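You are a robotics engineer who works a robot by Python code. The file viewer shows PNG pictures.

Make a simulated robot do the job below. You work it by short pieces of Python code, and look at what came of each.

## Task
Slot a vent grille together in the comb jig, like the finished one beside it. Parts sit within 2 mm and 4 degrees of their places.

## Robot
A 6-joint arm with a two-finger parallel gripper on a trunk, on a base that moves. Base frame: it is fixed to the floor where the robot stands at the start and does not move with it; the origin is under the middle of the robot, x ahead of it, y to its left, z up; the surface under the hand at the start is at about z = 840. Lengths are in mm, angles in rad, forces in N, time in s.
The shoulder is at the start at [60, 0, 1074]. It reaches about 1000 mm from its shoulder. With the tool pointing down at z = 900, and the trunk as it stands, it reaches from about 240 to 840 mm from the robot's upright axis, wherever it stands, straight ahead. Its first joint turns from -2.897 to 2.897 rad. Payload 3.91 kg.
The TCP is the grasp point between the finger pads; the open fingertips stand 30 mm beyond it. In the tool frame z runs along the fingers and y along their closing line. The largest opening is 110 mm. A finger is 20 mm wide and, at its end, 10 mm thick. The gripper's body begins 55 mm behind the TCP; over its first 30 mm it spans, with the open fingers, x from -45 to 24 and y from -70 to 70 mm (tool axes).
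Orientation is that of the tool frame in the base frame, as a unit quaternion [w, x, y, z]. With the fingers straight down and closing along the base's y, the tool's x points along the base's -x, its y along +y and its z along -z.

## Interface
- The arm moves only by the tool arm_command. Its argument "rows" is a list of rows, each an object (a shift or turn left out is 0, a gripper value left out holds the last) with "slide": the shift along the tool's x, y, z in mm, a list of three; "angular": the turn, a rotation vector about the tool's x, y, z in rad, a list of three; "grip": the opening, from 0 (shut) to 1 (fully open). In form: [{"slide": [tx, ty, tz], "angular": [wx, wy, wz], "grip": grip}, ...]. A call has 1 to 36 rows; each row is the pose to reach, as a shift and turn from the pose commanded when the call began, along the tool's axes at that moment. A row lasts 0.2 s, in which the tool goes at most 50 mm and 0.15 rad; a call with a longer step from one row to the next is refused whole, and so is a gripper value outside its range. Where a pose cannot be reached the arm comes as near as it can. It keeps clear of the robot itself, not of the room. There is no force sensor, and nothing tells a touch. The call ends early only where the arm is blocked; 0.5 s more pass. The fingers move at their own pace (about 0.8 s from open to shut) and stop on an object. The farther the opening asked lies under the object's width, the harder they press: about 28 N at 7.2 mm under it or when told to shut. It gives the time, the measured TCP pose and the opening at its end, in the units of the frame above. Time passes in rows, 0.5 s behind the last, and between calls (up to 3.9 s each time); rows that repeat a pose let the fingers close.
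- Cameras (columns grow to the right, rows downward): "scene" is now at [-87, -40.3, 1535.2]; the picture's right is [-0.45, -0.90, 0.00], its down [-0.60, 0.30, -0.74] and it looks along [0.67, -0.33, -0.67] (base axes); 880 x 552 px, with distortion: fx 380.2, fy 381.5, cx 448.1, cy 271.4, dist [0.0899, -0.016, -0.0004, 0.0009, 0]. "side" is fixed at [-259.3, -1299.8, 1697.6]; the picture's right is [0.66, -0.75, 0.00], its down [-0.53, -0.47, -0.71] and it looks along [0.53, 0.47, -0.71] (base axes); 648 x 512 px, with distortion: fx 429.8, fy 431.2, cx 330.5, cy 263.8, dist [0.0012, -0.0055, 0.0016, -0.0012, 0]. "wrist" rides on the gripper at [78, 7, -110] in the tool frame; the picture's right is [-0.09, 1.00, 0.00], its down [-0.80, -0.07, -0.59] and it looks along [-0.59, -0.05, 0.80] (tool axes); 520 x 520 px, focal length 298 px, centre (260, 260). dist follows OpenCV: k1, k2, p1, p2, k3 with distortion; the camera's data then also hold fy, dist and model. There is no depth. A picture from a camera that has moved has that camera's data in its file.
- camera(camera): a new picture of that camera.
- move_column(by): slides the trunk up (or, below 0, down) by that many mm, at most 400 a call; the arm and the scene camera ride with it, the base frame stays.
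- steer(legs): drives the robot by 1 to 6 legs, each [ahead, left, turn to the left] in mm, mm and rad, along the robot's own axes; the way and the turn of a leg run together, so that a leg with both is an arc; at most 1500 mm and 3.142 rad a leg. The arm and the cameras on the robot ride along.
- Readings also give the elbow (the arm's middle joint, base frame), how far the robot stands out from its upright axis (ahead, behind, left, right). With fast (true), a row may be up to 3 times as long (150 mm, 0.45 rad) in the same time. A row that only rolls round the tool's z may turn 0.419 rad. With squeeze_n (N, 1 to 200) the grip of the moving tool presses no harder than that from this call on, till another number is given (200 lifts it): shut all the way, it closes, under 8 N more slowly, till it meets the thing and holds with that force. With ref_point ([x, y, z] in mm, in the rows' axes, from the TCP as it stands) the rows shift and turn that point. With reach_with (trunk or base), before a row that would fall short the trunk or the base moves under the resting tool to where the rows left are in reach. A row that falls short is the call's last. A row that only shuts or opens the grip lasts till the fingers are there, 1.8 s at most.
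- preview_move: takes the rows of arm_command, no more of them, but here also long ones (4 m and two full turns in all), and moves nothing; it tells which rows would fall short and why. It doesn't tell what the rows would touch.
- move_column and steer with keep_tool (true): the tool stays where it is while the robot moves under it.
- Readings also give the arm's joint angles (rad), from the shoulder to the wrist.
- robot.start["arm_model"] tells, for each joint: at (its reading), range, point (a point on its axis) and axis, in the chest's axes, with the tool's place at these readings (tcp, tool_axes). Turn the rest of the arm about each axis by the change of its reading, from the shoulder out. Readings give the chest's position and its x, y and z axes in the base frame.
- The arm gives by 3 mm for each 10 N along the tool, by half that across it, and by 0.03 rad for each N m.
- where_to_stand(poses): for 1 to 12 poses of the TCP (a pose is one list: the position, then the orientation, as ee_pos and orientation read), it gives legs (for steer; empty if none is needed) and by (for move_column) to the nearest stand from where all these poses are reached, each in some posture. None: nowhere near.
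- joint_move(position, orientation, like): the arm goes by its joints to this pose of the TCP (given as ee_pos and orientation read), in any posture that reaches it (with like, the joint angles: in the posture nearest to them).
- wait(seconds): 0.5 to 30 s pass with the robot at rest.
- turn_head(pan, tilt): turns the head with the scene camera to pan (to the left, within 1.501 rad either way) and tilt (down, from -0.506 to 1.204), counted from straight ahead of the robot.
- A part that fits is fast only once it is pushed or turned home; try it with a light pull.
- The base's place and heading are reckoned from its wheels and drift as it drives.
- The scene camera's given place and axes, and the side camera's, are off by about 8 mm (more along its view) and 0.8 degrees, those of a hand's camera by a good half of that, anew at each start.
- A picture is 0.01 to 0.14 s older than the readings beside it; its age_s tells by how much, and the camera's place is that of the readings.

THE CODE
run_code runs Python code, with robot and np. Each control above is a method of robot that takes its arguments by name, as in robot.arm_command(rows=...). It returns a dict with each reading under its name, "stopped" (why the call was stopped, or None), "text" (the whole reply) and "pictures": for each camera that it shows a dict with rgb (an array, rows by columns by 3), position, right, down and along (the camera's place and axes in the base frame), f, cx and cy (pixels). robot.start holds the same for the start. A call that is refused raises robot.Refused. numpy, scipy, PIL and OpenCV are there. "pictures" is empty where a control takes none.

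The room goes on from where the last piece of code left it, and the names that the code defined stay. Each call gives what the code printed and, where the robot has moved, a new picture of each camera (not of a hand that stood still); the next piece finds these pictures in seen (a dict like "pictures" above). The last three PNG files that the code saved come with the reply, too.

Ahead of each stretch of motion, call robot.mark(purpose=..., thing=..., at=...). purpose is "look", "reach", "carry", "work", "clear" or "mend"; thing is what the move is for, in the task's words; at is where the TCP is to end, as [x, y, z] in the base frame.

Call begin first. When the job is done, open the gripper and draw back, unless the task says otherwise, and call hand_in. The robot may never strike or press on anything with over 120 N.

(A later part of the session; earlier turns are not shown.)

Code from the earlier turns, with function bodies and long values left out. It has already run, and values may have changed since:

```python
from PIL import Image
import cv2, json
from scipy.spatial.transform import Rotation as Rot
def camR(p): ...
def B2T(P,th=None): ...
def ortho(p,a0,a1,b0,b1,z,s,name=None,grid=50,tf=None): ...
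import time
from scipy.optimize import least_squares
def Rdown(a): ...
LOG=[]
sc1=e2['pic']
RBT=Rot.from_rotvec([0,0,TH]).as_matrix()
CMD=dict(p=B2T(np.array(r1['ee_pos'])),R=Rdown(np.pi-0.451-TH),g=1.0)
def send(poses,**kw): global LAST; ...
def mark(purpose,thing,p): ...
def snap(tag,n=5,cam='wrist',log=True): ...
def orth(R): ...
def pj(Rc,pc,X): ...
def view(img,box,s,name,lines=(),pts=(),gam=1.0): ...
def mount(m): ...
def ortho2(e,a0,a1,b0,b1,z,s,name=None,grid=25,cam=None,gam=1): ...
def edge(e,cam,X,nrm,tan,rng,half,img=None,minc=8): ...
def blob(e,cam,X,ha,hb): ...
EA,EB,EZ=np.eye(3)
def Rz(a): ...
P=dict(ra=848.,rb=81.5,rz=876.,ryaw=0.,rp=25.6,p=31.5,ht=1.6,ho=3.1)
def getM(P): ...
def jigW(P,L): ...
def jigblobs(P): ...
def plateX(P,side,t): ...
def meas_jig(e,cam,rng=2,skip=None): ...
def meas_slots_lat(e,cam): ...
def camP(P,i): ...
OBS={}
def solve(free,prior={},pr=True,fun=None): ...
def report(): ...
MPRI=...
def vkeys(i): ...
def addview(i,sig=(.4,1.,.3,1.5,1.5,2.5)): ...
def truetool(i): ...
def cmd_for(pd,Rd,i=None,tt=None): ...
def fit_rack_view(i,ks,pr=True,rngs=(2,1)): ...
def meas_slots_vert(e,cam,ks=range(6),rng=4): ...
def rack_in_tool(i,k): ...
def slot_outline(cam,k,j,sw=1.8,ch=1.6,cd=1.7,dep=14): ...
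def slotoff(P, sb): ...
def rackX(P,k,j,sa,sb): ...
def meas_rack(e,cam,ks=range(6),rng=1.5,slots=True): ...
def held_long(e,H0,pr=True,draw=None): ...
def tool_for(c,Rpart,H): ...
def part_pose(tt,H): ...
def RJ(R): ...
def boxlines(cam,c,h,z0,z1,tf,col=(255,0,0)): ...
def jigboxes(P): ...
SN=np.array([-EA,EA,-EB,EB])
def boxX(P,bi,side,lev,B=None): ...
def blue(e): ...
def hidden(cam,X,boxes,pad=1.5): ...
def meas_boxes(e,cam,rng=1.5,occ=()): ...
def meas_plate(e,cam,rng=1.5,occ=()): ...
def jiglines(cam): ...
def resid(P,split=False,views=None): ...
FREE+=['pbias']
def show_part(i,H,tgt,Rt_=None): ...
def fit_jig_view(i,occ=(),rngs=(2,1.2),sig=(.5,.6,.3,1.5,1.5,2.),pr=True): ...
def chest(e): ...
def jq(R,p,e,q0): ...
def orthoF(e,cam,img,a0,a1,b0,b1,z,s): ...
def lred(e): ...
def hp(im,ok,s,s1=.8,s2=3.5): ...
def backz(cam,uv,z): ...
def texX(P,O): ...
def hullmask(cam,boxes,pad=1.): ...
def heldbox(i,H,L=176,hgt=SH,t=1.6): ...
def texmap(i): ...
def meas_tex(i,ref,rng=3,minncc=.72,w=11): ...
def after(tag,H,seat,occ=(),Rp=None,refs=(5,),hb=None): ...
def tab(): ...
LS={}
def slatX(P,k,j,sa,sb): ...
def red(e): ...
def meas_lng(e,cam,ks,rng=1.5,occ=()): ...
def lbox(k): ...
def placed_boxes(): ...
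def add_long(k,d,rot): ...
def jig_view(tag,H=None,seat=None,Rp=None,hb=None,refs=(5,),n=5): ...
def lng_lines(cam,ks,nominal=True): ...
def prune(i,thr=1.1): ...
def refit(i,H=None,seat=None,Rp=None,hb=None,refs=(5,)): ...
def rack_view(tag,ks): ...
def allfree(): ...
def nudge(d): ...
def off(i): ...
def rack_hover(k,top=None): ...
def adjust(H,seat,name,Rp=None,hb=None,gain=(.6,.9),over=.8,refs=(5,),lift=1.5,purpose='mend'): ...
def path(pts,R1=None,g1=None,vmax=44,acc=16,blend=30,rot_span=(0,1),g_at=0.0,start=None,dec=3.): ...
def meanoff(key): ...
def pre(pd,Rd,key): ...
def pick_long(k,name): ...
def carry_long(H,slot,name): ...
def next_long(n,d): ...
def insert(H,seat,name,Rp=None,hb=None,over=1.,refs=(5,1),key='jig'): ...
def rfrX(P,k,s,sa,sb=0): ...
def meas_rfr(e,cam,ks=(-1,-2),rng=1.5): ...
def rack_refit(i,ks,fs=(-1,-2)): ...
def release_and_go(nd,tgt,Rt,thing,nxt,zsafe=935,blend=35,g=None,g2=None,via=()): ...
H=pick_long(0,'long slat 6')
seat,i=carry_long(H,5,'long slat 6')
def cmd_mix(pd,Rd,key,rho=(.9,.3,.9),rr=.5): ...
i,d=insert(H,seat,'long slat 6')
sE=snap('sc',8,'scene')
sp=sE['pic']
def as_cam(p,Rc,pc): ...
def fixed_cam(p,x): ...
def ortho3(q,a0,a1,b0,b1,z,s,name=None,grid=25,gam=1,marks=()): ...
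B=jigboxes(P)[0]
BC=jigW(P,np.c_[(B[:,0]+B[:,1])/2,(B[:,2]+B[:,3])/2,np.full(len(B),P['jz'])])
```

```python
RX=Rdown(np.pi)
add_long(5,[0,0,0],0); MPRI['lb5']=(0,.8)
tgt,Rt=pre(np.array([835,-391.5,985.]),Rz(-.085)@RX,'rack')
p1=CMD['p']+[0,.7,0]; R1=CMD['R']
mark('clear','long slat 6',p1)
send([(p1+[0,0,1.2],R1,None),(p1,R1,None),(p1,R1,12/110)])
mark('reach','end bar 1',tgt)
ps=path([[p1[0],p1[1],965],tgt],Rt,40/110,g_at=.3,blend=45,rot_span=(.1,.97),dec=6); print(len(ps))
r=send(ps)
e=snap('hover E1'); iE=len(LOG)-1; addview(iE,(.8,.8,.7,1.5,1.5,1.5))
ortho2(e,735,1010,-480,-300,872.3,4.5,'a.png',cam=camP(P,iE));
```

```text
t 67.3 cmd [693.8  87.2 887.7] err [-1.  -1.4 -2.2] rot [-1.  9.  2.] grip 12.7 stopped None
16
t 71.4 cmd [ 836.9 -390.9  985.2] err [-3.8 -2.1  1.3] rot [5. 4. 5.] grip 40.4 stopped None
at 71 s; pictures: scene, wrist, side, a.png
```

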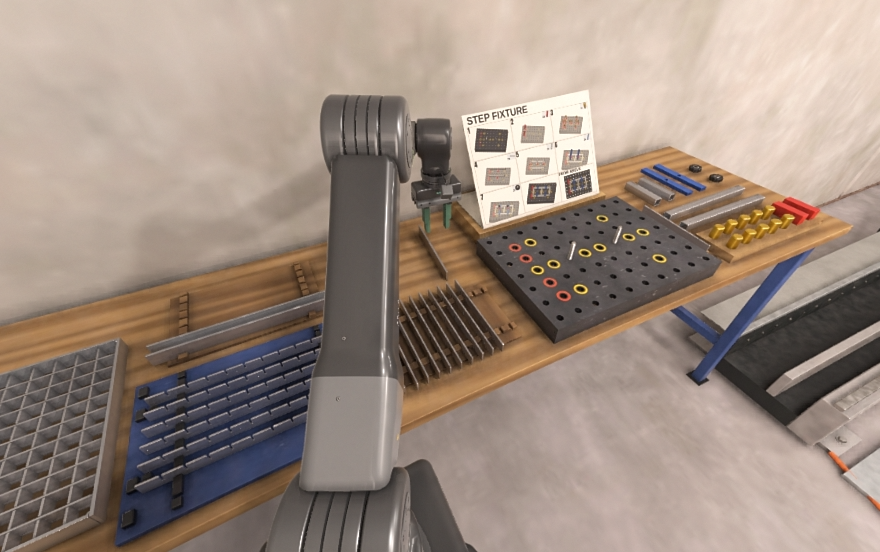

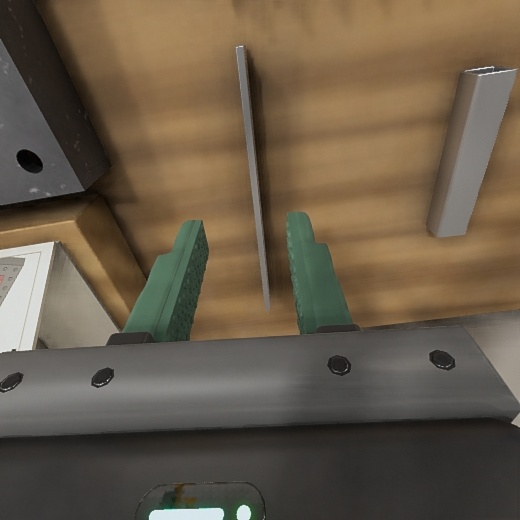

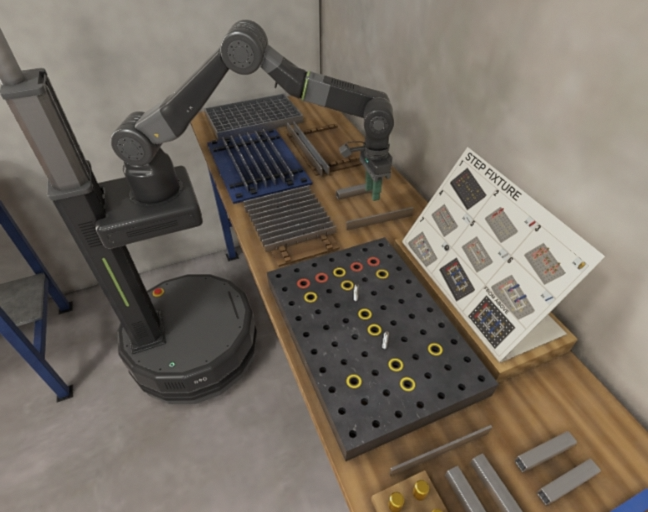

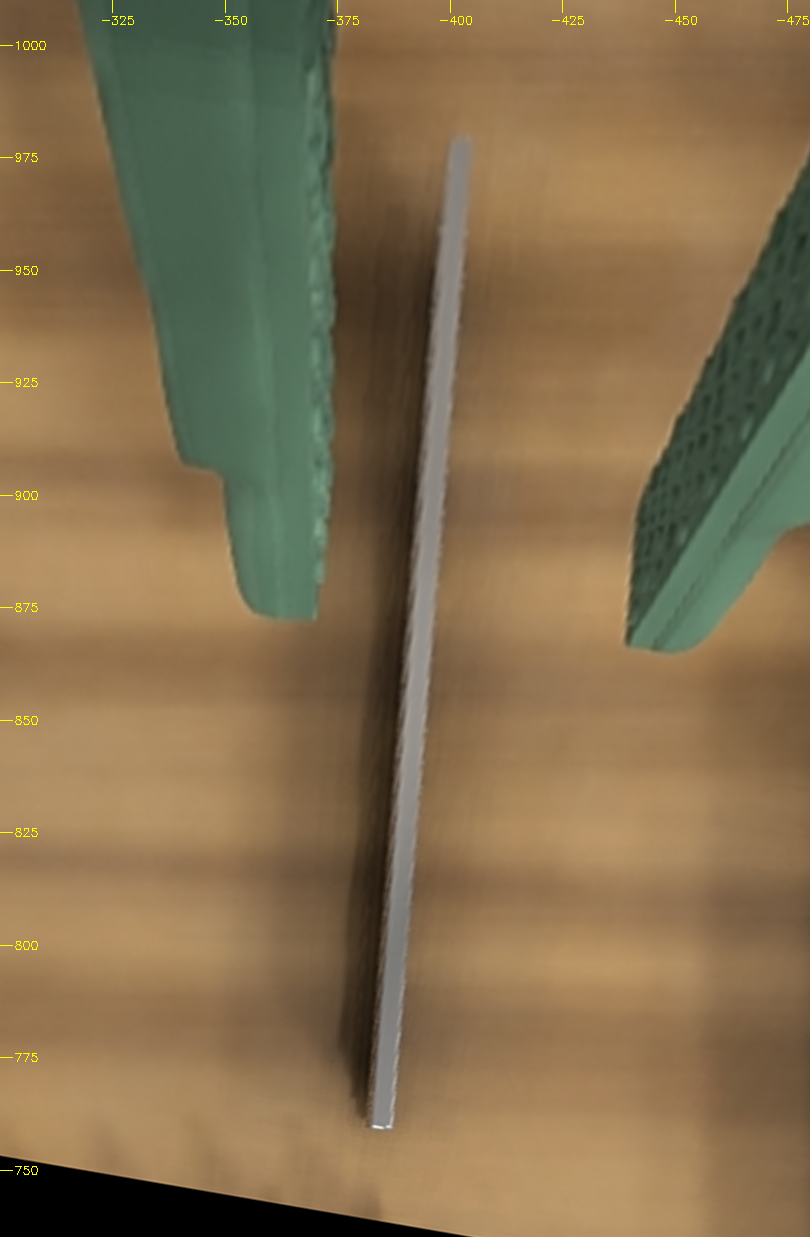

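```python
FH=32.3; EL=110.5
# long slat length from the rack pictures
for i in(1,2):
    cam=camP(P,i); o=[]
    for k in range(6):
        for sb in(-1,1):
            X=rackX(P,k,sb*175/P['p'],0,0); m=edge(LOG[i],cam,X,sb*EB,EA,4,.7,minc=4)
            if m: o.append((sb,round(175+m[2],1)))
    print(i,o)
near=np.array([759.3,-384.7,871.9]); yawE=-.0802
pd=near+Rz(yawE)@[EL-32,0,13.5]; pc_,Rc_=cmd_for(pd,Rz(yawE)@RX); print(pc_-CMD['p'])
mark('reach','end bar 1',pc_)
ps=path([pc_],Rc_,22/110,acc=14,dec=4,rot_span=(0,.6))
r=send(ps+[(pc_,Rc_,0.0)])
e=snap('grip E1'); i=len(LOG)-1; addview(i,(.8,.8,.7,1.5,1.5,1.5))
view(e['pic']['f32'],(170,0,310,250),5,'a.png');
```

```text
1 [(-1, np.float64(173.6)), (-1, np.float64(174.8)), (-1, np.float64(173.0)), (-1, np.float64(172.4)), (-1, np.float64(173.7)), (-1, np.float64(175.4))]
2 []
[   2.52266859    2.34332868 -100.91312641]
t 73.5 cmd [ 839.4 -388.5  884.3] err [-2.3 -2.7  1.8] rot [4. 3. 1.] grip 4.1 stopped None
at 74 s; pictures: scene, wrist, side, a.png
```

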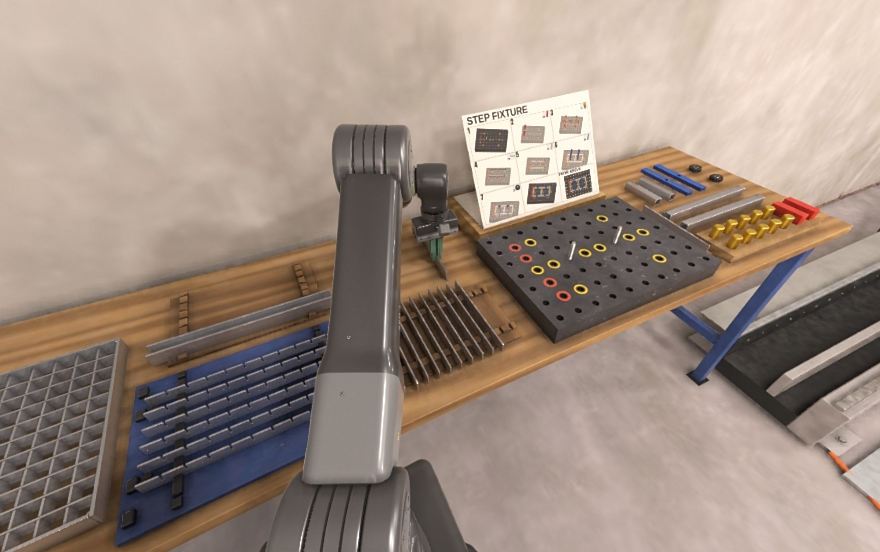

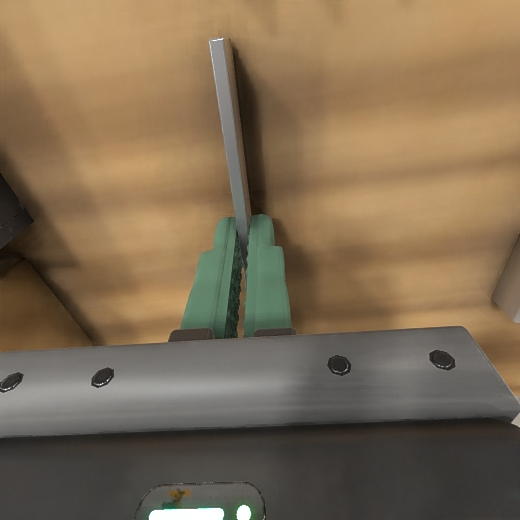

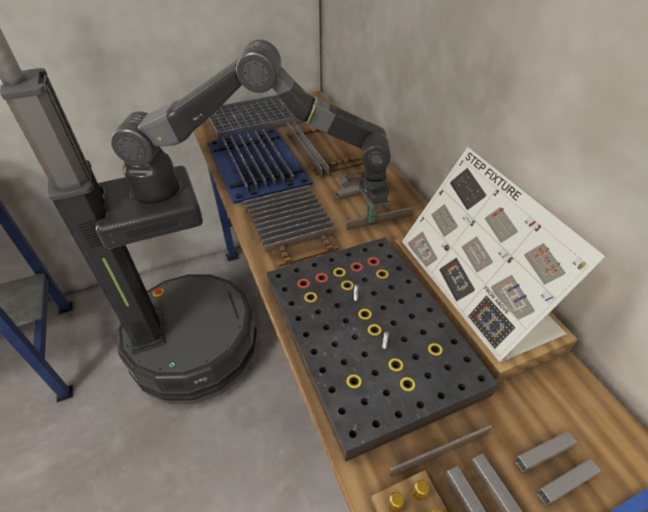

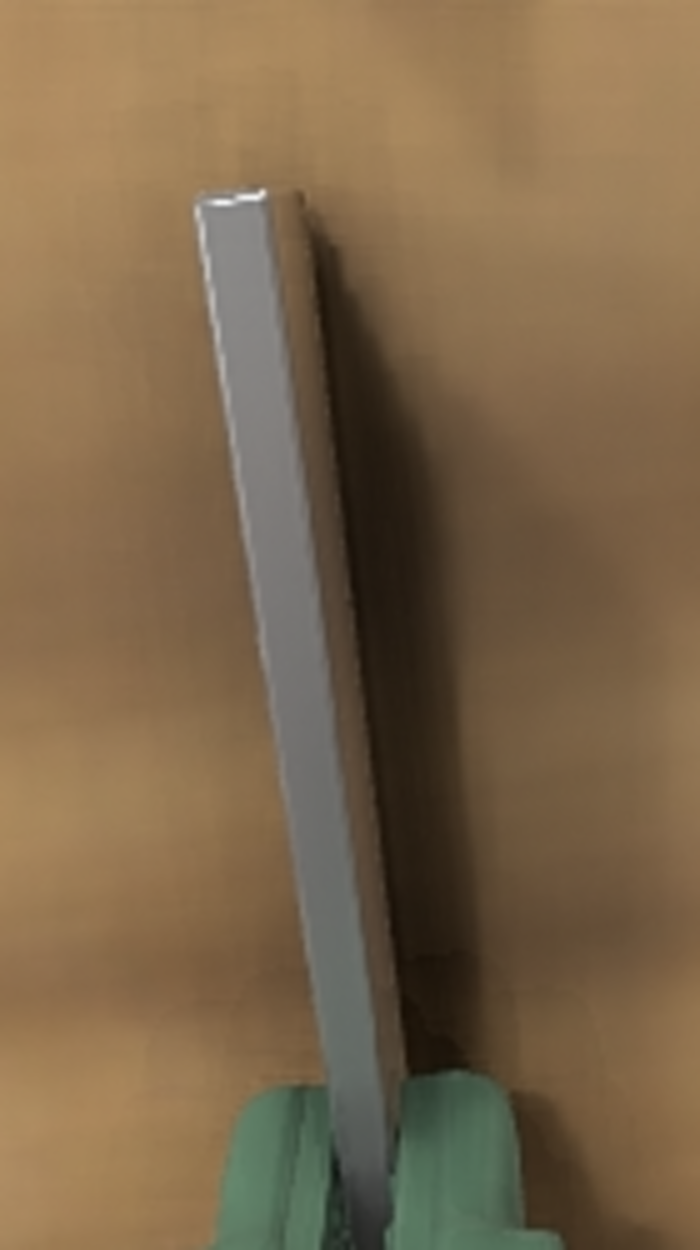

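```python
def held_bar(e,H0,half=None,t=2.4,pr=True,draw=None,bgblue=False,xs=(20,30,40,50,60,68)):
    """plain bar: H = top centre x,y,z, yaw, pitch; near end at x = H[0]+half"""
    cam=mount(getM(P)); H=np.array(H0,float); EX,EY=np.eye(3)[:2]; A=np.array
    def X(H,s,l): return np.stack([H[0]+s,H[1]+l+(s+H[0])*H[3]/1000,H[2]+s*H[4]/1000+0*l],-1)
    for rng in(3,1):
        O=[]
        for x in xs:
            s=x-H[0]
            for sl in(-1,1):
                m=edge(e,cam,X(H,A(s),A(sl*t)),sl*EY,EX,min(rng,1.2),4,img=red(e) if bgblue else blue(e),minc=3)
                if m: O.append((s,sl*t,*m[0],*m[1]))
        if half:
            m=edge(e,cam,X(H,A(half),A(0.)),EX,EY,rng,1.2,img=red(e) if bgblue else blue(e),minc=3)
            if m: O.append((half,0,*m[0],*m[1]))
        O=np.array(O)
        f=lambda H:np.r_[((pj(*cam,X(H,*O[:,:2].T))-O[:,2:4])*O[:,4:6]).sum(1)/.4,(H-H0)/[5,.5,.1,10,.1]]
        rr=least_squares(f,H,loss='soft_l1'); H=rr.x
    if pr: print('held bar',H.round(2),'n',len(O),'res',(rr.fun[:-5]*.4).round(1))
    if draw: view(e['pic']['f32'],(170,0,310,250),5,draw,[],O[:,2:4])
    return H
def level_in_tool(i,top,cx):
    Rt,pt=truetool(i); d=Rt[:,0].copy(); d[2]=0; d=Rt.T@(d/np.linalg.norm(d)); pitch=d[2]/d[0]
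    return np.array([cx,.15,pt[2]-top+cx*pitch,0,1000*pitch])
H0=level_in_tool(i,871.9,-32); print(H0.round(2)); HE=held_bar(LOG[i],H0,EL,draw='a.png')
HE[1]=.15; HE[3]=0
EC=(P['e1']+P['e2'])/2; print(EC)
ebox=lambda i,H: heldbox(i,H,EL,FH,2.4)
seat=jigW(P,[0,EC,P['pz']+FH])
pd,Rd=pre(*tool_for(seat+[0,1.5,32],RJ(RX),HE),'jig'); p0=CMD['p'].copy()
mark('carry','end bar 1',pd)
ps=path([[p0[0],p0[1],965],[pd[0],pd[1],968],pd],Rd,blend=35,acc=13,rot_span=(.1,.8)); print(len(ps),pd)
r=send(ps)
i=jig_view('hover E1',HE,seat,RJ(RX),ebox); held_bar(LOG[i],HE,EL,bgblue=True)
cam=camP(P,i)
view(LOG[i]['pic']['f32'],(0,0,520,350),3,'b.png',jiglines(cam)+lng_lines(cam,range(6),False),gam=.8);
```

```text
[-32.     0.15  14.39   0.    -4.45]
held bar [-30.57   0.02  14.39   3.15  -4.45] n 11 res [-0.   0.1  0.1  0.1  0.1  0.2  0.2  0.   0.2  0.2 -0. ]
178.44292964427052
23 [584.29491913 264.0401619  928.7891151 ]
t 79.1 cmd [584.3 264.  928.8] err [ 1.1 -0.   1.9] rot [-1.  2.  0.] grip 4.0 stopped None
35 hover E1 {'box35': (3, 0.66), 'plate35': (7, 0.2), 'lng35': (54, 0.18)} sd [0.15 0.12 0.22] true-cmd [-0.26 -0.66  0.88] [1.3 3.7 5.2]
   long slats a,b,yaw [[-0.35, -0.13, 0.99], [-0.28, 0.08, 0.67], [-0.26, -0.24, 0.66], [-0.53, 0.03, 1.0], [-0.33, -0.32, 0.48], [0.0, 0.0, 0.0]]
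part top centre - target [ 2.77  1.35 31.58] rot [ 4.1 -1.8  2.5]
held bar [-30.27   0.02  14.38   2.37  -4.45] n 11 res [-0.3 -0.2 -0.2 -0.1 -0.2 -0.2 -0.1 -0.1 -0.1 -0.2 -0. ]
at 79 s; pictures: scene, wrist, side, a.png, b.png
```

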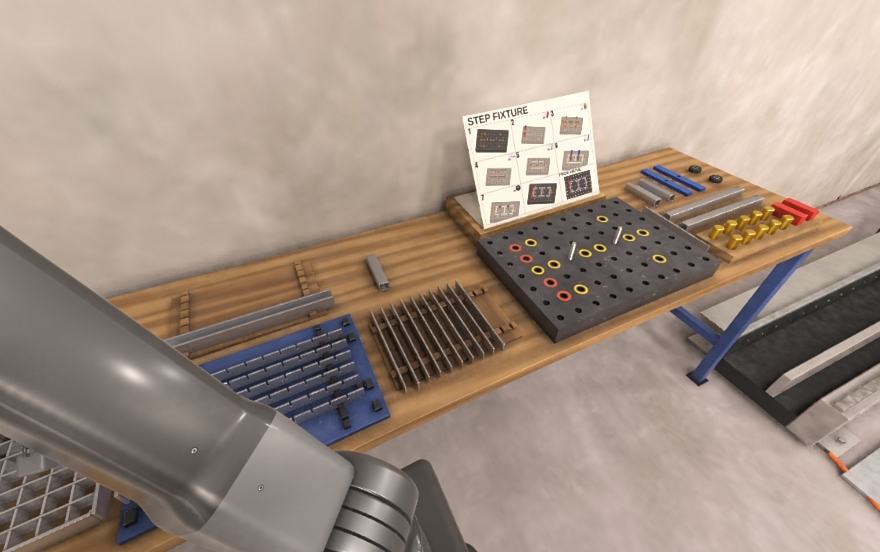

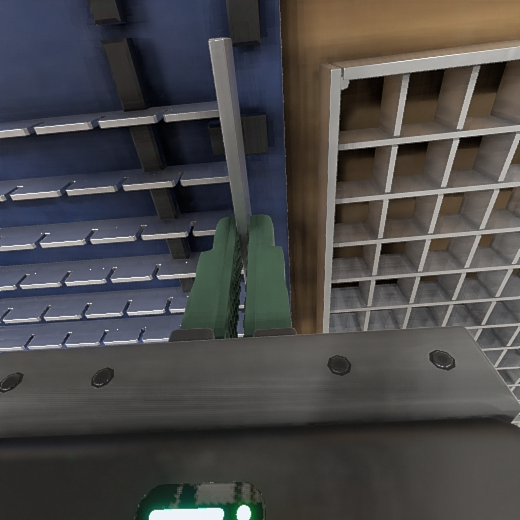

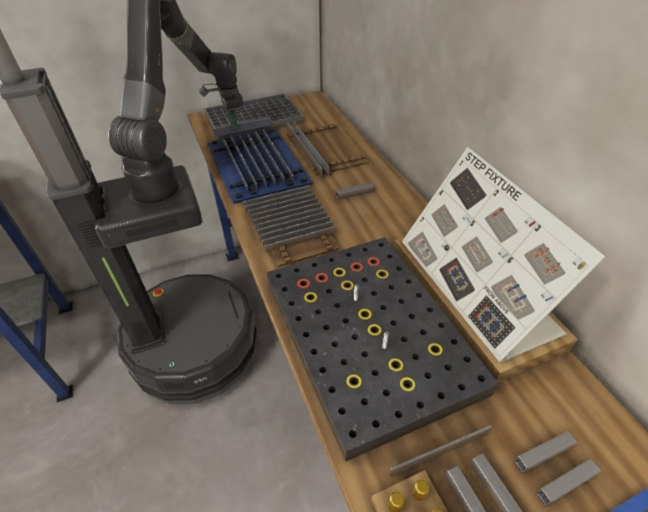

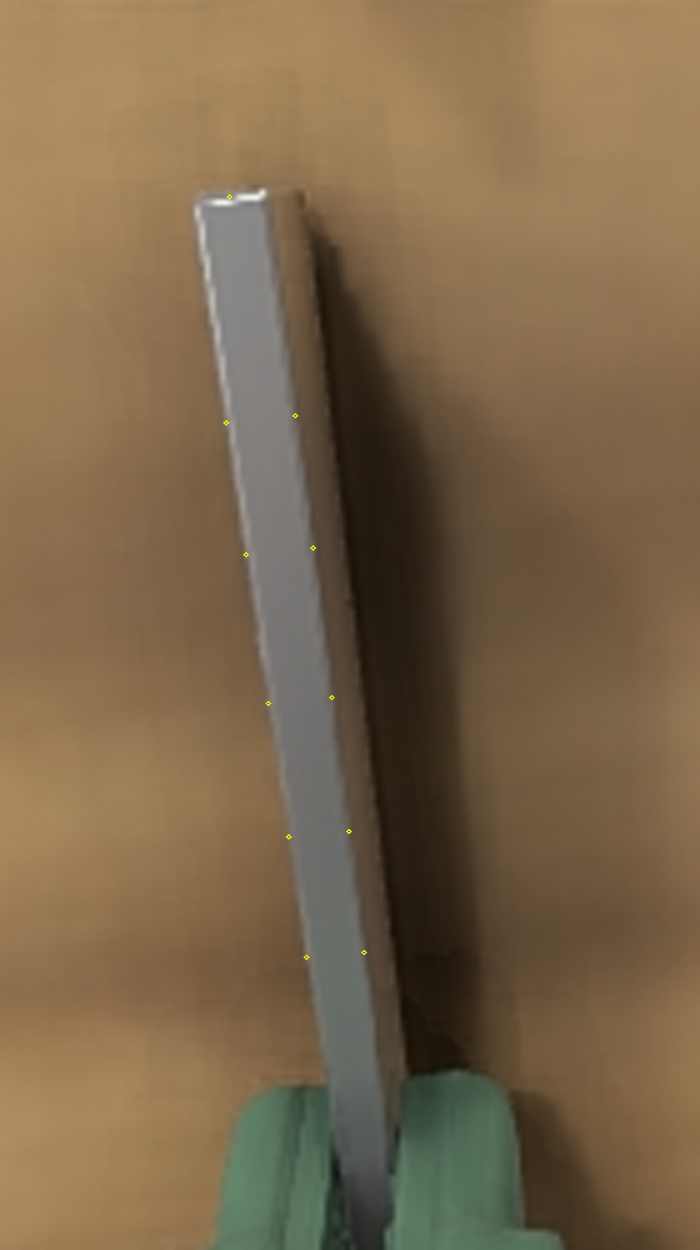

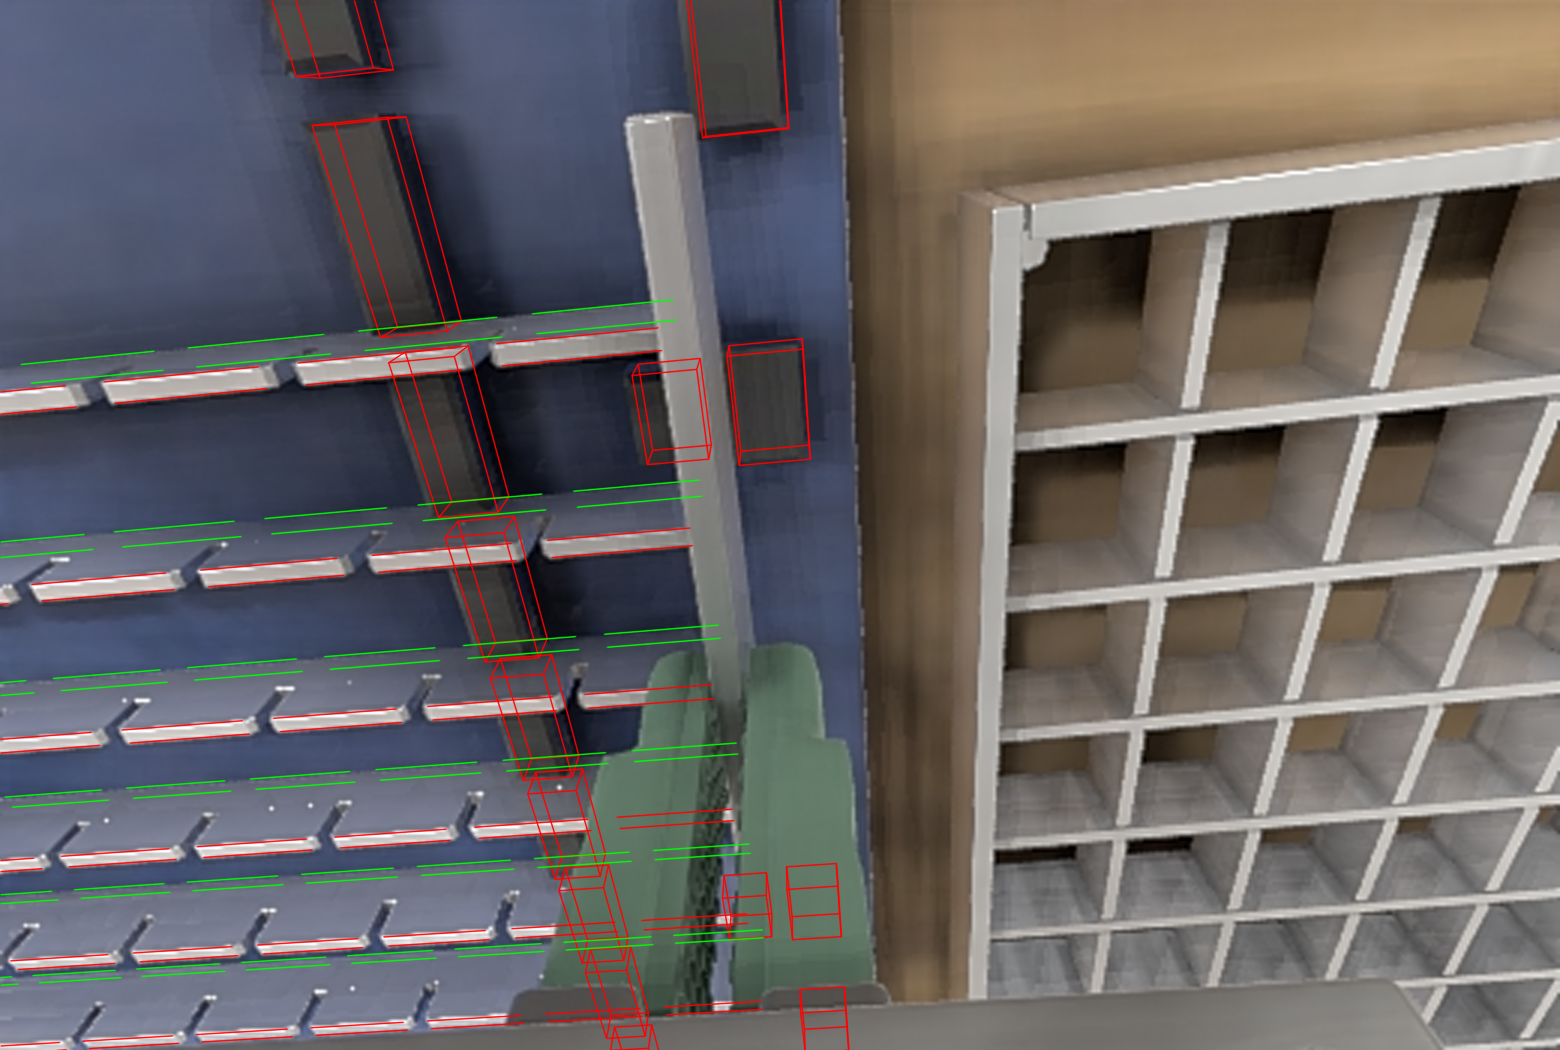

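```python
e=LOG[35]; cam=camP(P,35)
a=view(e['pic']['f32'],(80,0,300,180),7,'a.png',jiglines(cam),gam=.55)
def meas_boxes2(e,cam,rng=1.5,occ=(),pr=False):
    """silhouettes of the blocks against the blue plate, for close views"""
    B,OP=jigboxes(P); O=[]
    for bi in range(len(B)):
        for side in range(4):
            n=SN[side]; tn=EB if side<2 else EA; half=(B[bi,3]-B[bi,2] if side<2 else B[bi,1]-B[bi,0])/2-3
            X=boxX(P,bi,side,1,B); d=cam[1]-X; t=d@n/d[2]
            if np.linalg.norm(d)>260: continue
            if t<.03 and t>-.8 and (OP[bi,side] or abs(t)<.15):
                if any(hidden(cam,X+s*half*tn+q*n,occ) for s in(-1,0,1) for q in(0,1.5)): continue
                m=edge(e,cam,X,-n,tn,rng,half,img=blue(e),minc=3)
                if m:
                    O.append((bi,side,1,*m[0],*m[1]))
                    if pr: print(bi,side,round(t,2),round(-m[2],2))
    return np.array(O).reshape(-1,7)
O=meas_boxes2(e,cam,2,e['occ'],True)
print(resid(P,True,[35])['plate35']*.4, OBS[35]['plate'][:,:2].T)
```

```text
16 0 -0.03 0.78
24 1 -0.01 0.84
25 1 -0.31 0.52
25 3 -0.01 -0.07
[ 0.15690466 -0.12382441 -0.1290142  -0.28883371 -0.32816741  0.16413077 -0.06218549] [[   2.    2.    2.    2.    2.    2.    2.]
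 [-110.  -90.  -70.  -50.  -30.  -10.   10.]]
at 79 s; pictures: a.png
```

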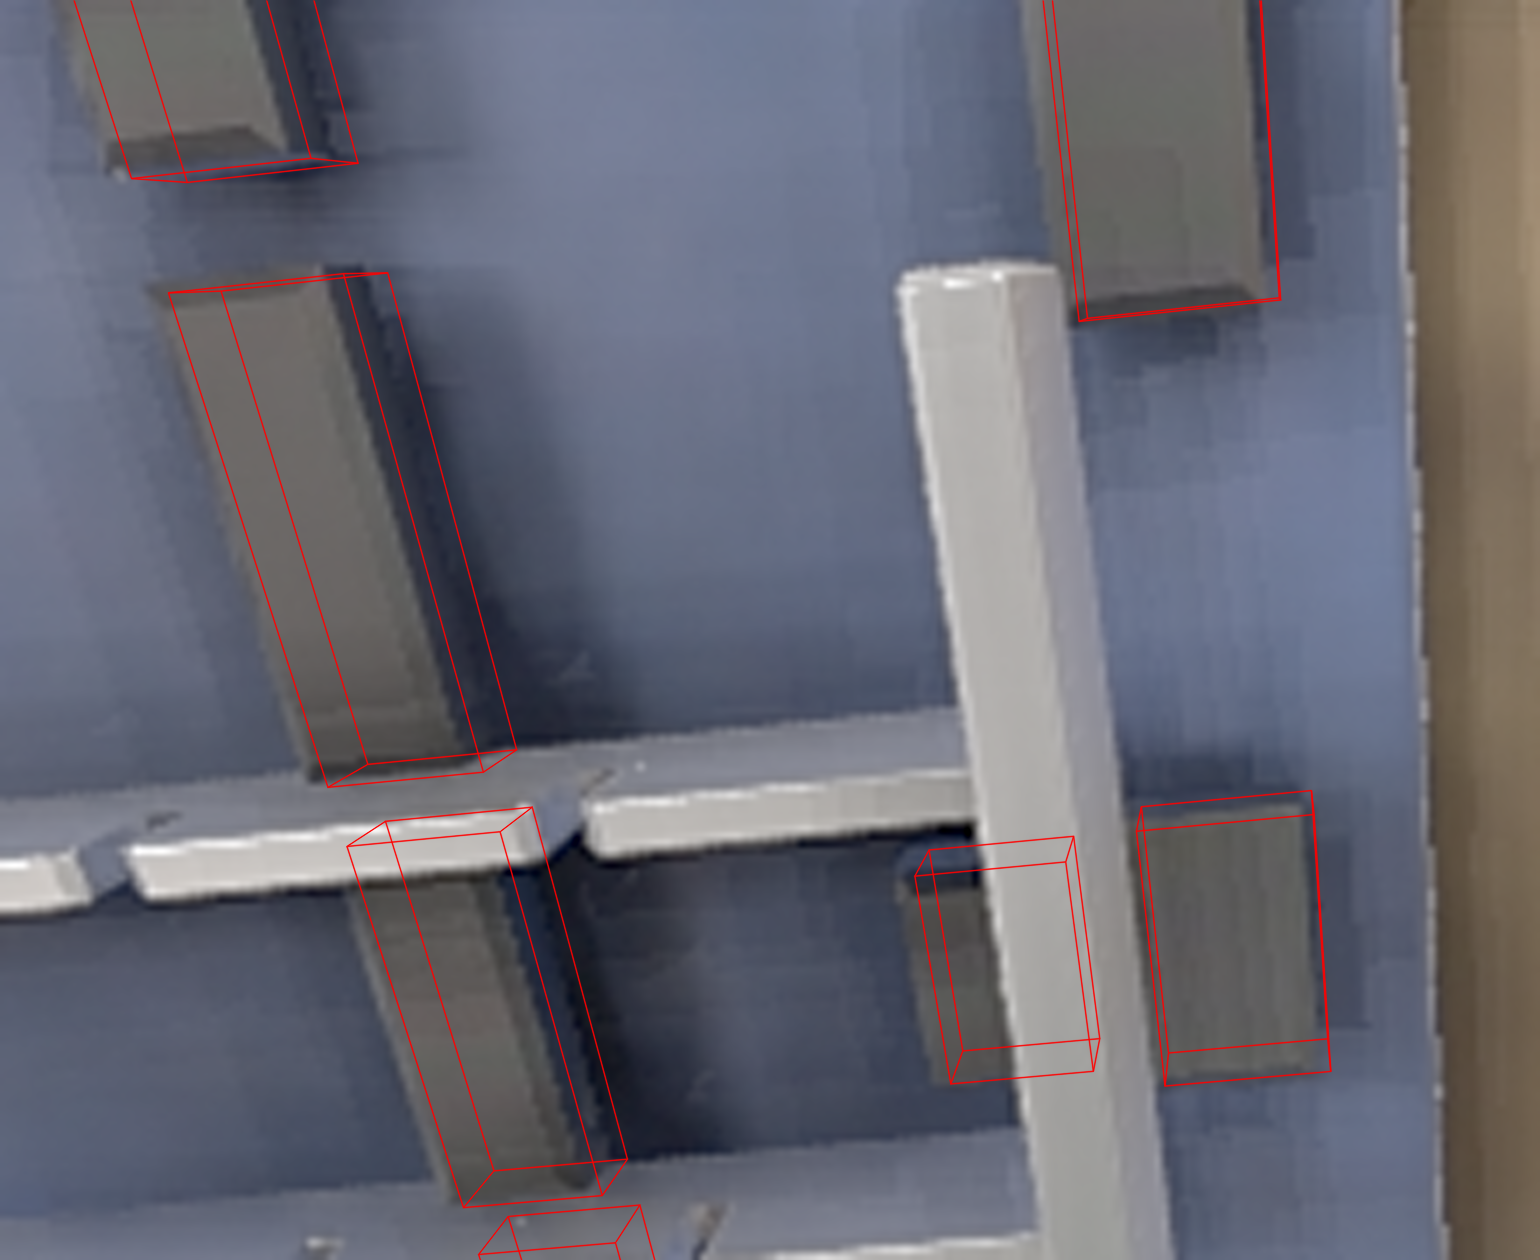

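```python
def bmr(e):
    if 'bm' not in e:
        im=np.asarray(e['pic'].get('f32',e['pic']['rgb']),np.float32); e['bm']=im[...,2]-im[...,0]
    return e['bm']
def meas_boxes2(e,cam,rng=1.5,occ=(),pr=False):
    B,OP=jigboxes(P); O=[]
    for bi in range(len(B)):
        for side in range(4):
            n=SN[side]; tn=EB if side<2 else EA; half=(B[bi,3]-B[bi,2] if side<2 else B[bi,1]-B[bi,0])/2-3
            X=boxX(P,bi,side,1,B); d=cam[1]-X; t=d@n/d[2]
            if np.linalg.norm(d)>260 or t<-.8: continue
            half=min(half,6)
            if any(hidden(cam,X+s*half*tn+q*n,occ,.8) for s in(-1,0,1) for q in(-1,1)): continue
            m=None
            if t>.2: m=edge(e,cam,X,n,tn,rng,half,img=red(e),minc=3)
            elif OP[bi,side] or (abs(t)<.12 and bi%15 in(0,1,7,8)): m=edge(e,cam,X,-n,tn,rng,half,img=bmr(e),minc=2)
            if m:
                O.append((bi,side,1,*m[0],*m[1]))
                if pr: print((bi,side,round(t,2),round(m[2]*(1 if t>.2 else -1),2)),end=' ')
    return np.array(O).reshape(-1,7)
OBS[35]['box']=meas_boxes2(e,cam,2.2,e['occ'],True); print()
for q in range(6): MPRI['lb%d'%q]=(0,1.5)
def gba(pr=True):
    t0=time.time(); sd_=solve(allfree(),MPRI,False)
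    if pr:
        print(round(time.time()-t0),'s',', '.join('%s %.2f±%.2f'%(k,P[k],sd_[k]) for k in FREE))
        print('long',[np.round([P[k+str(q)] for k in('la','lb','ly')],2).tolist() for q in LS],round(sd_['lb0'],2))
gba()
print({k:(len(v),round(float(np.sqrt(np.mean((v*.4)**2))),2)) for k,v in resid(P,True).items()})
print((resid(P,True,[35])['box35']*.4).round(1))
```

```text
(15, 1, np.float64(0.06), np.float64(-0.47)) (16, 0, np.float64(-0.03), np.float64(0.66)) (16, 2, np.float64(-0.42), np.float64(1.18)) (16, 3, np.float64(0.35), np.float64(-1.22)) (17, 2, np.float64(-0.42), np.float64(1.35)) (17, 3, np.float64(0.35), np.float64(-1.16)) (18, 2, np.float64(-0.42), np.float64(1.54)) (18, 3, np.float64(0.35), np.float64(-1.12)) (24, 1, np.float64(-0.01), np.float64(0.43)) (25, 0, np.float64(0.2), np.float64(0.8)) (25, 1, np.float64(-0.31), np.float64(0.16)) (25, 3, np.float64(-0.01), np.float64(-0.81)) (26, 2, np.float64(-0.17), np.float64(1.55)) 
25 s ra 847.08±0.18, rb 82.77±0.24, rz 872.79±0.37, ryaw -3.12±0.88, rp 25.92±0.02, p 31.98±0.03, ht 1.61±0.01, ho 2.45±0.04, m0 0.59±0.19, m1 7.48±0.10, m2 9.68±0.33, m3 -0.76±0.47, m4 1.82±0.63, m5 -0.58±0.69, rec 0.96±0.11, hw 9.78±0.08, s0a 0.98±0.41, s0b 4.26±0.41, s0y -5.42±1.21, ja 611.39±0.17, jb 83.56±0.26, jz 862.08±0.38, jyaw -3.62±0.84, jc 1.80±0.01, cb 127.70±0.14, cw 5.85±0.07, gi 2.02±0.09, fa 114.43±0.14, go 2.85±0.09, oa 130.69±0.24, e0 163.63±0.25, e1 175.54±0.33, e2 181.11±0.25, e3 194.37±0.23, ia 7.81±0.22, ob 9.84±0.10, ea 64.17±0.13, sa 113.80±0.17, pz 851.30±0.36, pa 139.16±0.14, pb 204.05±0.23, pbias 0.45±0.12
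long [[0.03, 0.47, 0.44], [0.07, 0.66, 0.25], [0.18, 0.2, 1.49], [-0.21, 0.52, 0.92], [-0.03, 0.18, 0.59], [0.0, -0.0, 0.0]] 0.11
{'fing': (20, 0.34), 'rack4': (61, 0.21), 'box0': (54, 0.31), 'plate0': (23, 0.17), 'rack1': (169, 0.21), 'box1': (59, 0.38), 'plate1': (36, 0.45), 'tex1': (314, 0.22), 'rfr1': (43, 0.29), 'rack2': (135, 0.22), 'box2': (11, 0.36), 'rfr2': (29, 0.14), 'rack3': (97, 0.16), 'box5': (27, 0.3), 'plate5': (19, 0.42), 'plate6': (9, 0.3), 'tex6': (140, 0.27), 'plate7': (8, 0.23), 'tex7': (96, 0.21), 'plate8': (8, 0.22), 'tex8': (92, 0.21), 'plate9': (8, 0.24), 'tex9': (100, 0.21), 'plate10': (8, 0.23), 'tex10': (96, 0.21), 'plate11': (8, 0.23), 'tex11': (100, 0.18), 'rack12': (76, 0.17), 'rfr12': (6, 0.12), 'rack13': (59, 0.19), 'plate14': (11, 0.32), 'tex14': (196, 0.24), 'lng14': (15, 0.17), 'plate15': (8, 0.28), 'tex15': (154, 0.31), 'lng15': (13, 0.19), 'rack16': (59, 0.15), 'rfr16': (14, 0.21), 'rack17': (44, 0.19), 'plate18': (12, 0.39), 'tex18': (152, 0.25), 'lng18': (26, 0.2), 'plate19': (8, 0.28), 'tex19': (96, 0.22), 'lng19': (24, 0.2), 'rack20': (40, 0.17), 'rfr20': (18, 0.36), 'rack21': (31, 0.2), 'rfr21': (12, 0.35), 'plate22': (11, 0.22), 'tex22': (60, 0.27), 'lng22': (44, 0.17), 'plate23': (7, 0.32), 'tex23': (54, 0.28), 'lng23': (37, 0.15), 'plate24': (7, 0.38), 'tex24': (70, 0.27), 'lng24': (37, 0.16), 'rack25': (23, 0.14), 'rfr25': (20, 0.33), 'rack26': (14, 0.17), 'rfr26': (16, 0.48), 'plate27': (8, 0.16), 'lng27': (42, 0.15), 'plate28': (7, 0.28), 'tex28': (59, 0.28), 'lng28': (34, 0.16), 'rack29': (12, 0.18), 'rfr29': (15, 0.26), 'rack30': (7, 0.24), 'rfr30': (15, 0.33), 'plate31': (9, 0.11), 'lng31': (44, 0.14), 'plate32': (8, 0.09), 'tex32': (10, 0.26), 'lng32': (39, 0.16), 'box35': (13, 0.33), 'plate35': (7, 0.32), 'lng35': (54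, 0.2)}
[-0.   0.1  0.1  0.2  0.5  0.1  0.8  0.1  0.2  0.2  0.1 -0.1  0.6]
at 79 s; pictures: none, as the robot has not moved
```

```python
M=getM(P)
for q in range(6): MPRI['lb%d'%q]=(P['lb%d'%q],.4)
MPRI['lb5']=(0,.8)
def refit(i,H=None,seat=None,Rp=None,hb=None,refs=(5,)):
    e=LOG[i]; own=[k+str(q) for q in LS for k in('la','lb','ly')]; fun=lambda Q:resid(Q,views=[i])
    for it,rng in enumerate((2.3,1.3,.9)):
        held=[(hb or heldbox)(i,H)] if H is not None else []
        others=list(OTHER.values()); e['occ']=placed_boxes()+others+held; cam=camP(P,i)
        OBS[i]=dict(plate=meas_plate(e,cam,rng,e['occ']),box=meas_boxes2(e,cam,rng,e['occ']),lng=meas_lng(e,cam,LS,rng,held+others))
        if refs: OBS[i]['tex']=np.vstack([meas_tex(i,r,rng=4 if it==0 else 2.5) for r in refs])
        fr=vkeys(i)+(own if it else []); solve(fr,MPRI,False,fun=fun)
        if it: prune(i)
        sd_=solve(fr,MPRI,False,fun=fun)
    Rt,pt=truetool(i)
    print(i,e['tag'],{k:(len(v),round(float(np.sqrt(np.mean((v*.4)**2))),2)) for k,v in resid(P,True,[i]).items()},'sd',np.round([sd_[k] for k in vkeys(i)[:3]],2),'true-cmd',(pt-e['cmd']['p']).round(2),(1000*Rot.from_matrix(Rt@e['cmd']['R'].T).as_rotvec()).round(1))
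    print('   long slats a',np.round([P['la%d'%q] for q in LS],2),'b',np.round([P['lb%d'%q] for q in LS],2))
    if H is not None: return show_part(i,H,seat,Rp)
OTHER={}
EC=(P['e1']+P['e2'])/2; seat=jigW(P,[0,EC,P['pz']+FH]); HE[0]=-30.4; EL=111.; HE[0]-=.5
show_part(35,HE,seat,RJ(RX))
def goto_part(H,tgt,Rp,name,zs,purpose='carry',rr=.6):
    pd,Rd=tool_for(tgt,Rp,H); pc_,Rc_=cmd_for(pd,Rd)
    Rc_=Rot.from_rotvec(rr*Rot.from_matrix(Rc_@CMD['R'].T).as_rotvec()).as_matrix()@CMD['R']
    mark(purpose,name,pc_+[0,0,zs[-1]])
    r=send([(pc_+[0,0,z],Rc_,None) for z in zs]); assert not r['stopped']; return r
goto_part(HE,seat+[0,1.5,15],RJ(RX),'end bar 1',[14.5,9,3,0])
i=jig_view('low E1',HE,seat,RJ(RX),ebox,refs=()); held_bar(LOG[i],HE,EL,bgblue=True)
view(LOG[i]['pic']['f32'],(60,0,330,250),5.5,'a.png',jiglines(camP(P,i)),gam=.6);
```

```text
part top centre - target [ 3.61  2.05 31.2 ] rot [ 2.8 -3.3  1.5]
t 80.2 cmd [580.7 263.6 912.7] err [-1.5 -0.6 -1.2] rot [1. 0. 1.] grip 4.0 stopped None
36 low E1 {'box36': (13, 0.37), 'plate36': (7, 0.32), 'lng36': (38, 0.16)} sd [0.11 0.09 0.18] true-cmd [-0.88 -0.77  0.23] [2.4 1.4 3.7]
   long slats a [ 0.03 -0.01 -0.06 -0.43  0.    0.  ] b [0.46 0.48 0.26 0.51 0.18 0.  ]
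part top centre - target [-1.19  1.   15.13] rot [ 3.6 -2.1 -0.1]
held bar [-30.7   -0.03  14.38   2.47  -4.45] n 11 res [-0.2 -0.1 -0.3 -0.2 -0.2 -0.2 -0.1 -0.2 -0.1 -0.1 -0. ]
at 80 s; pictures: scene, wrist, side, a.png
```

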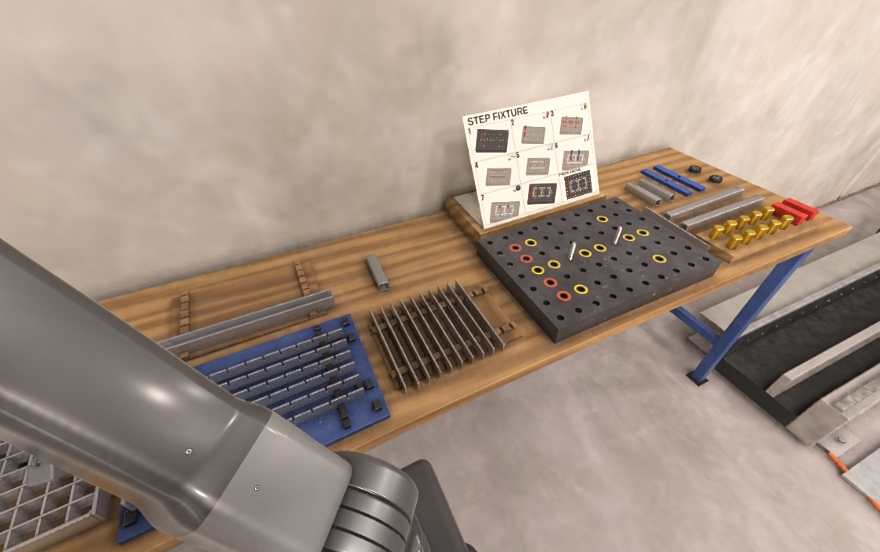

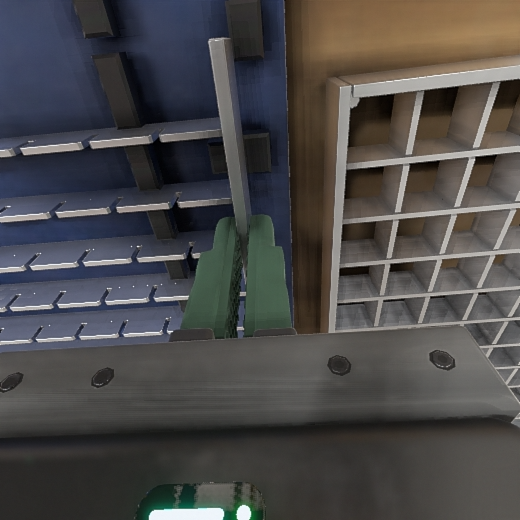

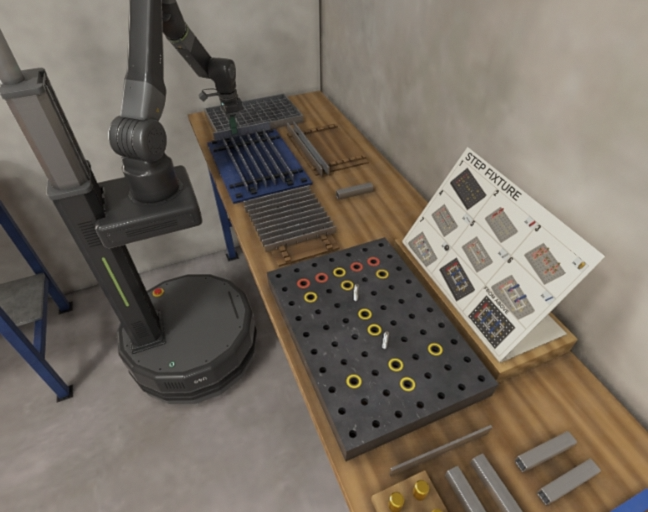

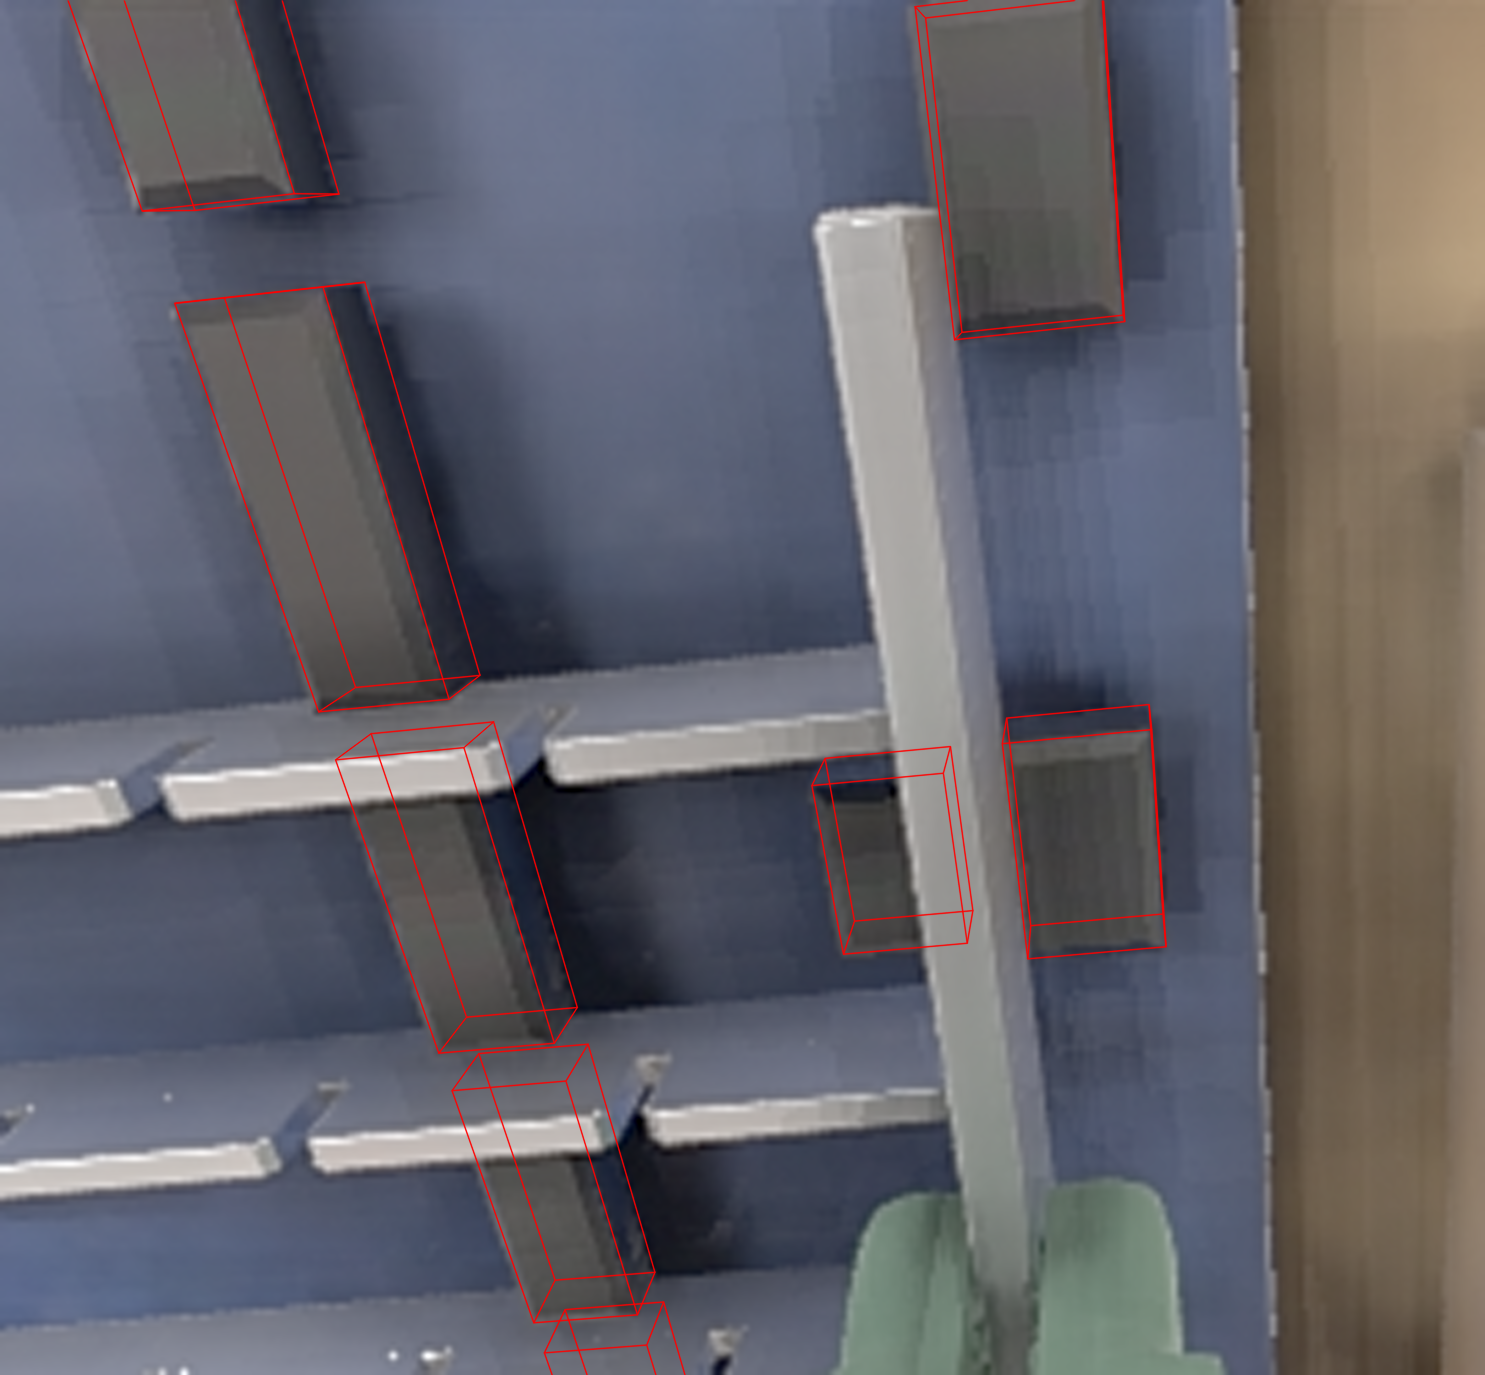

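```python
goto_part(HE,seat+[-.2,0.1,0],RJ(RX),'end bar 1',[13.5,9,4,-1.2])
i=jig_view('seat E1',HE,seat,RJ(RX),ebox,refs=()); held_bar(LOG[i],HE,EL,bgblue=True)
view(LOG[i]['pic']['f32'],(60,0,330,250),5,'a.png',gam=.6);
```

```text
t 81.4 cmd [581.8 262.7 896.4] err [-0.9 -1.3  1.6] rot [2. 1. 4.] grip 4.1 stopped None
37 seat E1 {'box37': (11, 0.24), 'plate37': (8, 0.25), 'lng37': (33, 0.16)} sd [0.09 0.08 0.16] true-cmd [-1.24 -1.3   1.22] [4.8 0.5 5.2]
   long slats a [ 0.02  0.06 -0.07 -0.31  0.    0.  ] b [0.18 0.19 0.12 0.15 0.18 0.  ]
part top centre - target [-0.53 -0.33 -0.15] rot [ 3.8 -1.8  1.4]
held bar [-30.72  -0.03  14.38   2.16  -4.45] n 11 res [-0.3 -0.1 -0.3 -0.3 -0.1 -0.2 -0.2 -0.2 -0.1 -0.2 -0. ]
at 81 s; pictures: scene, wrist, side, a.png
```

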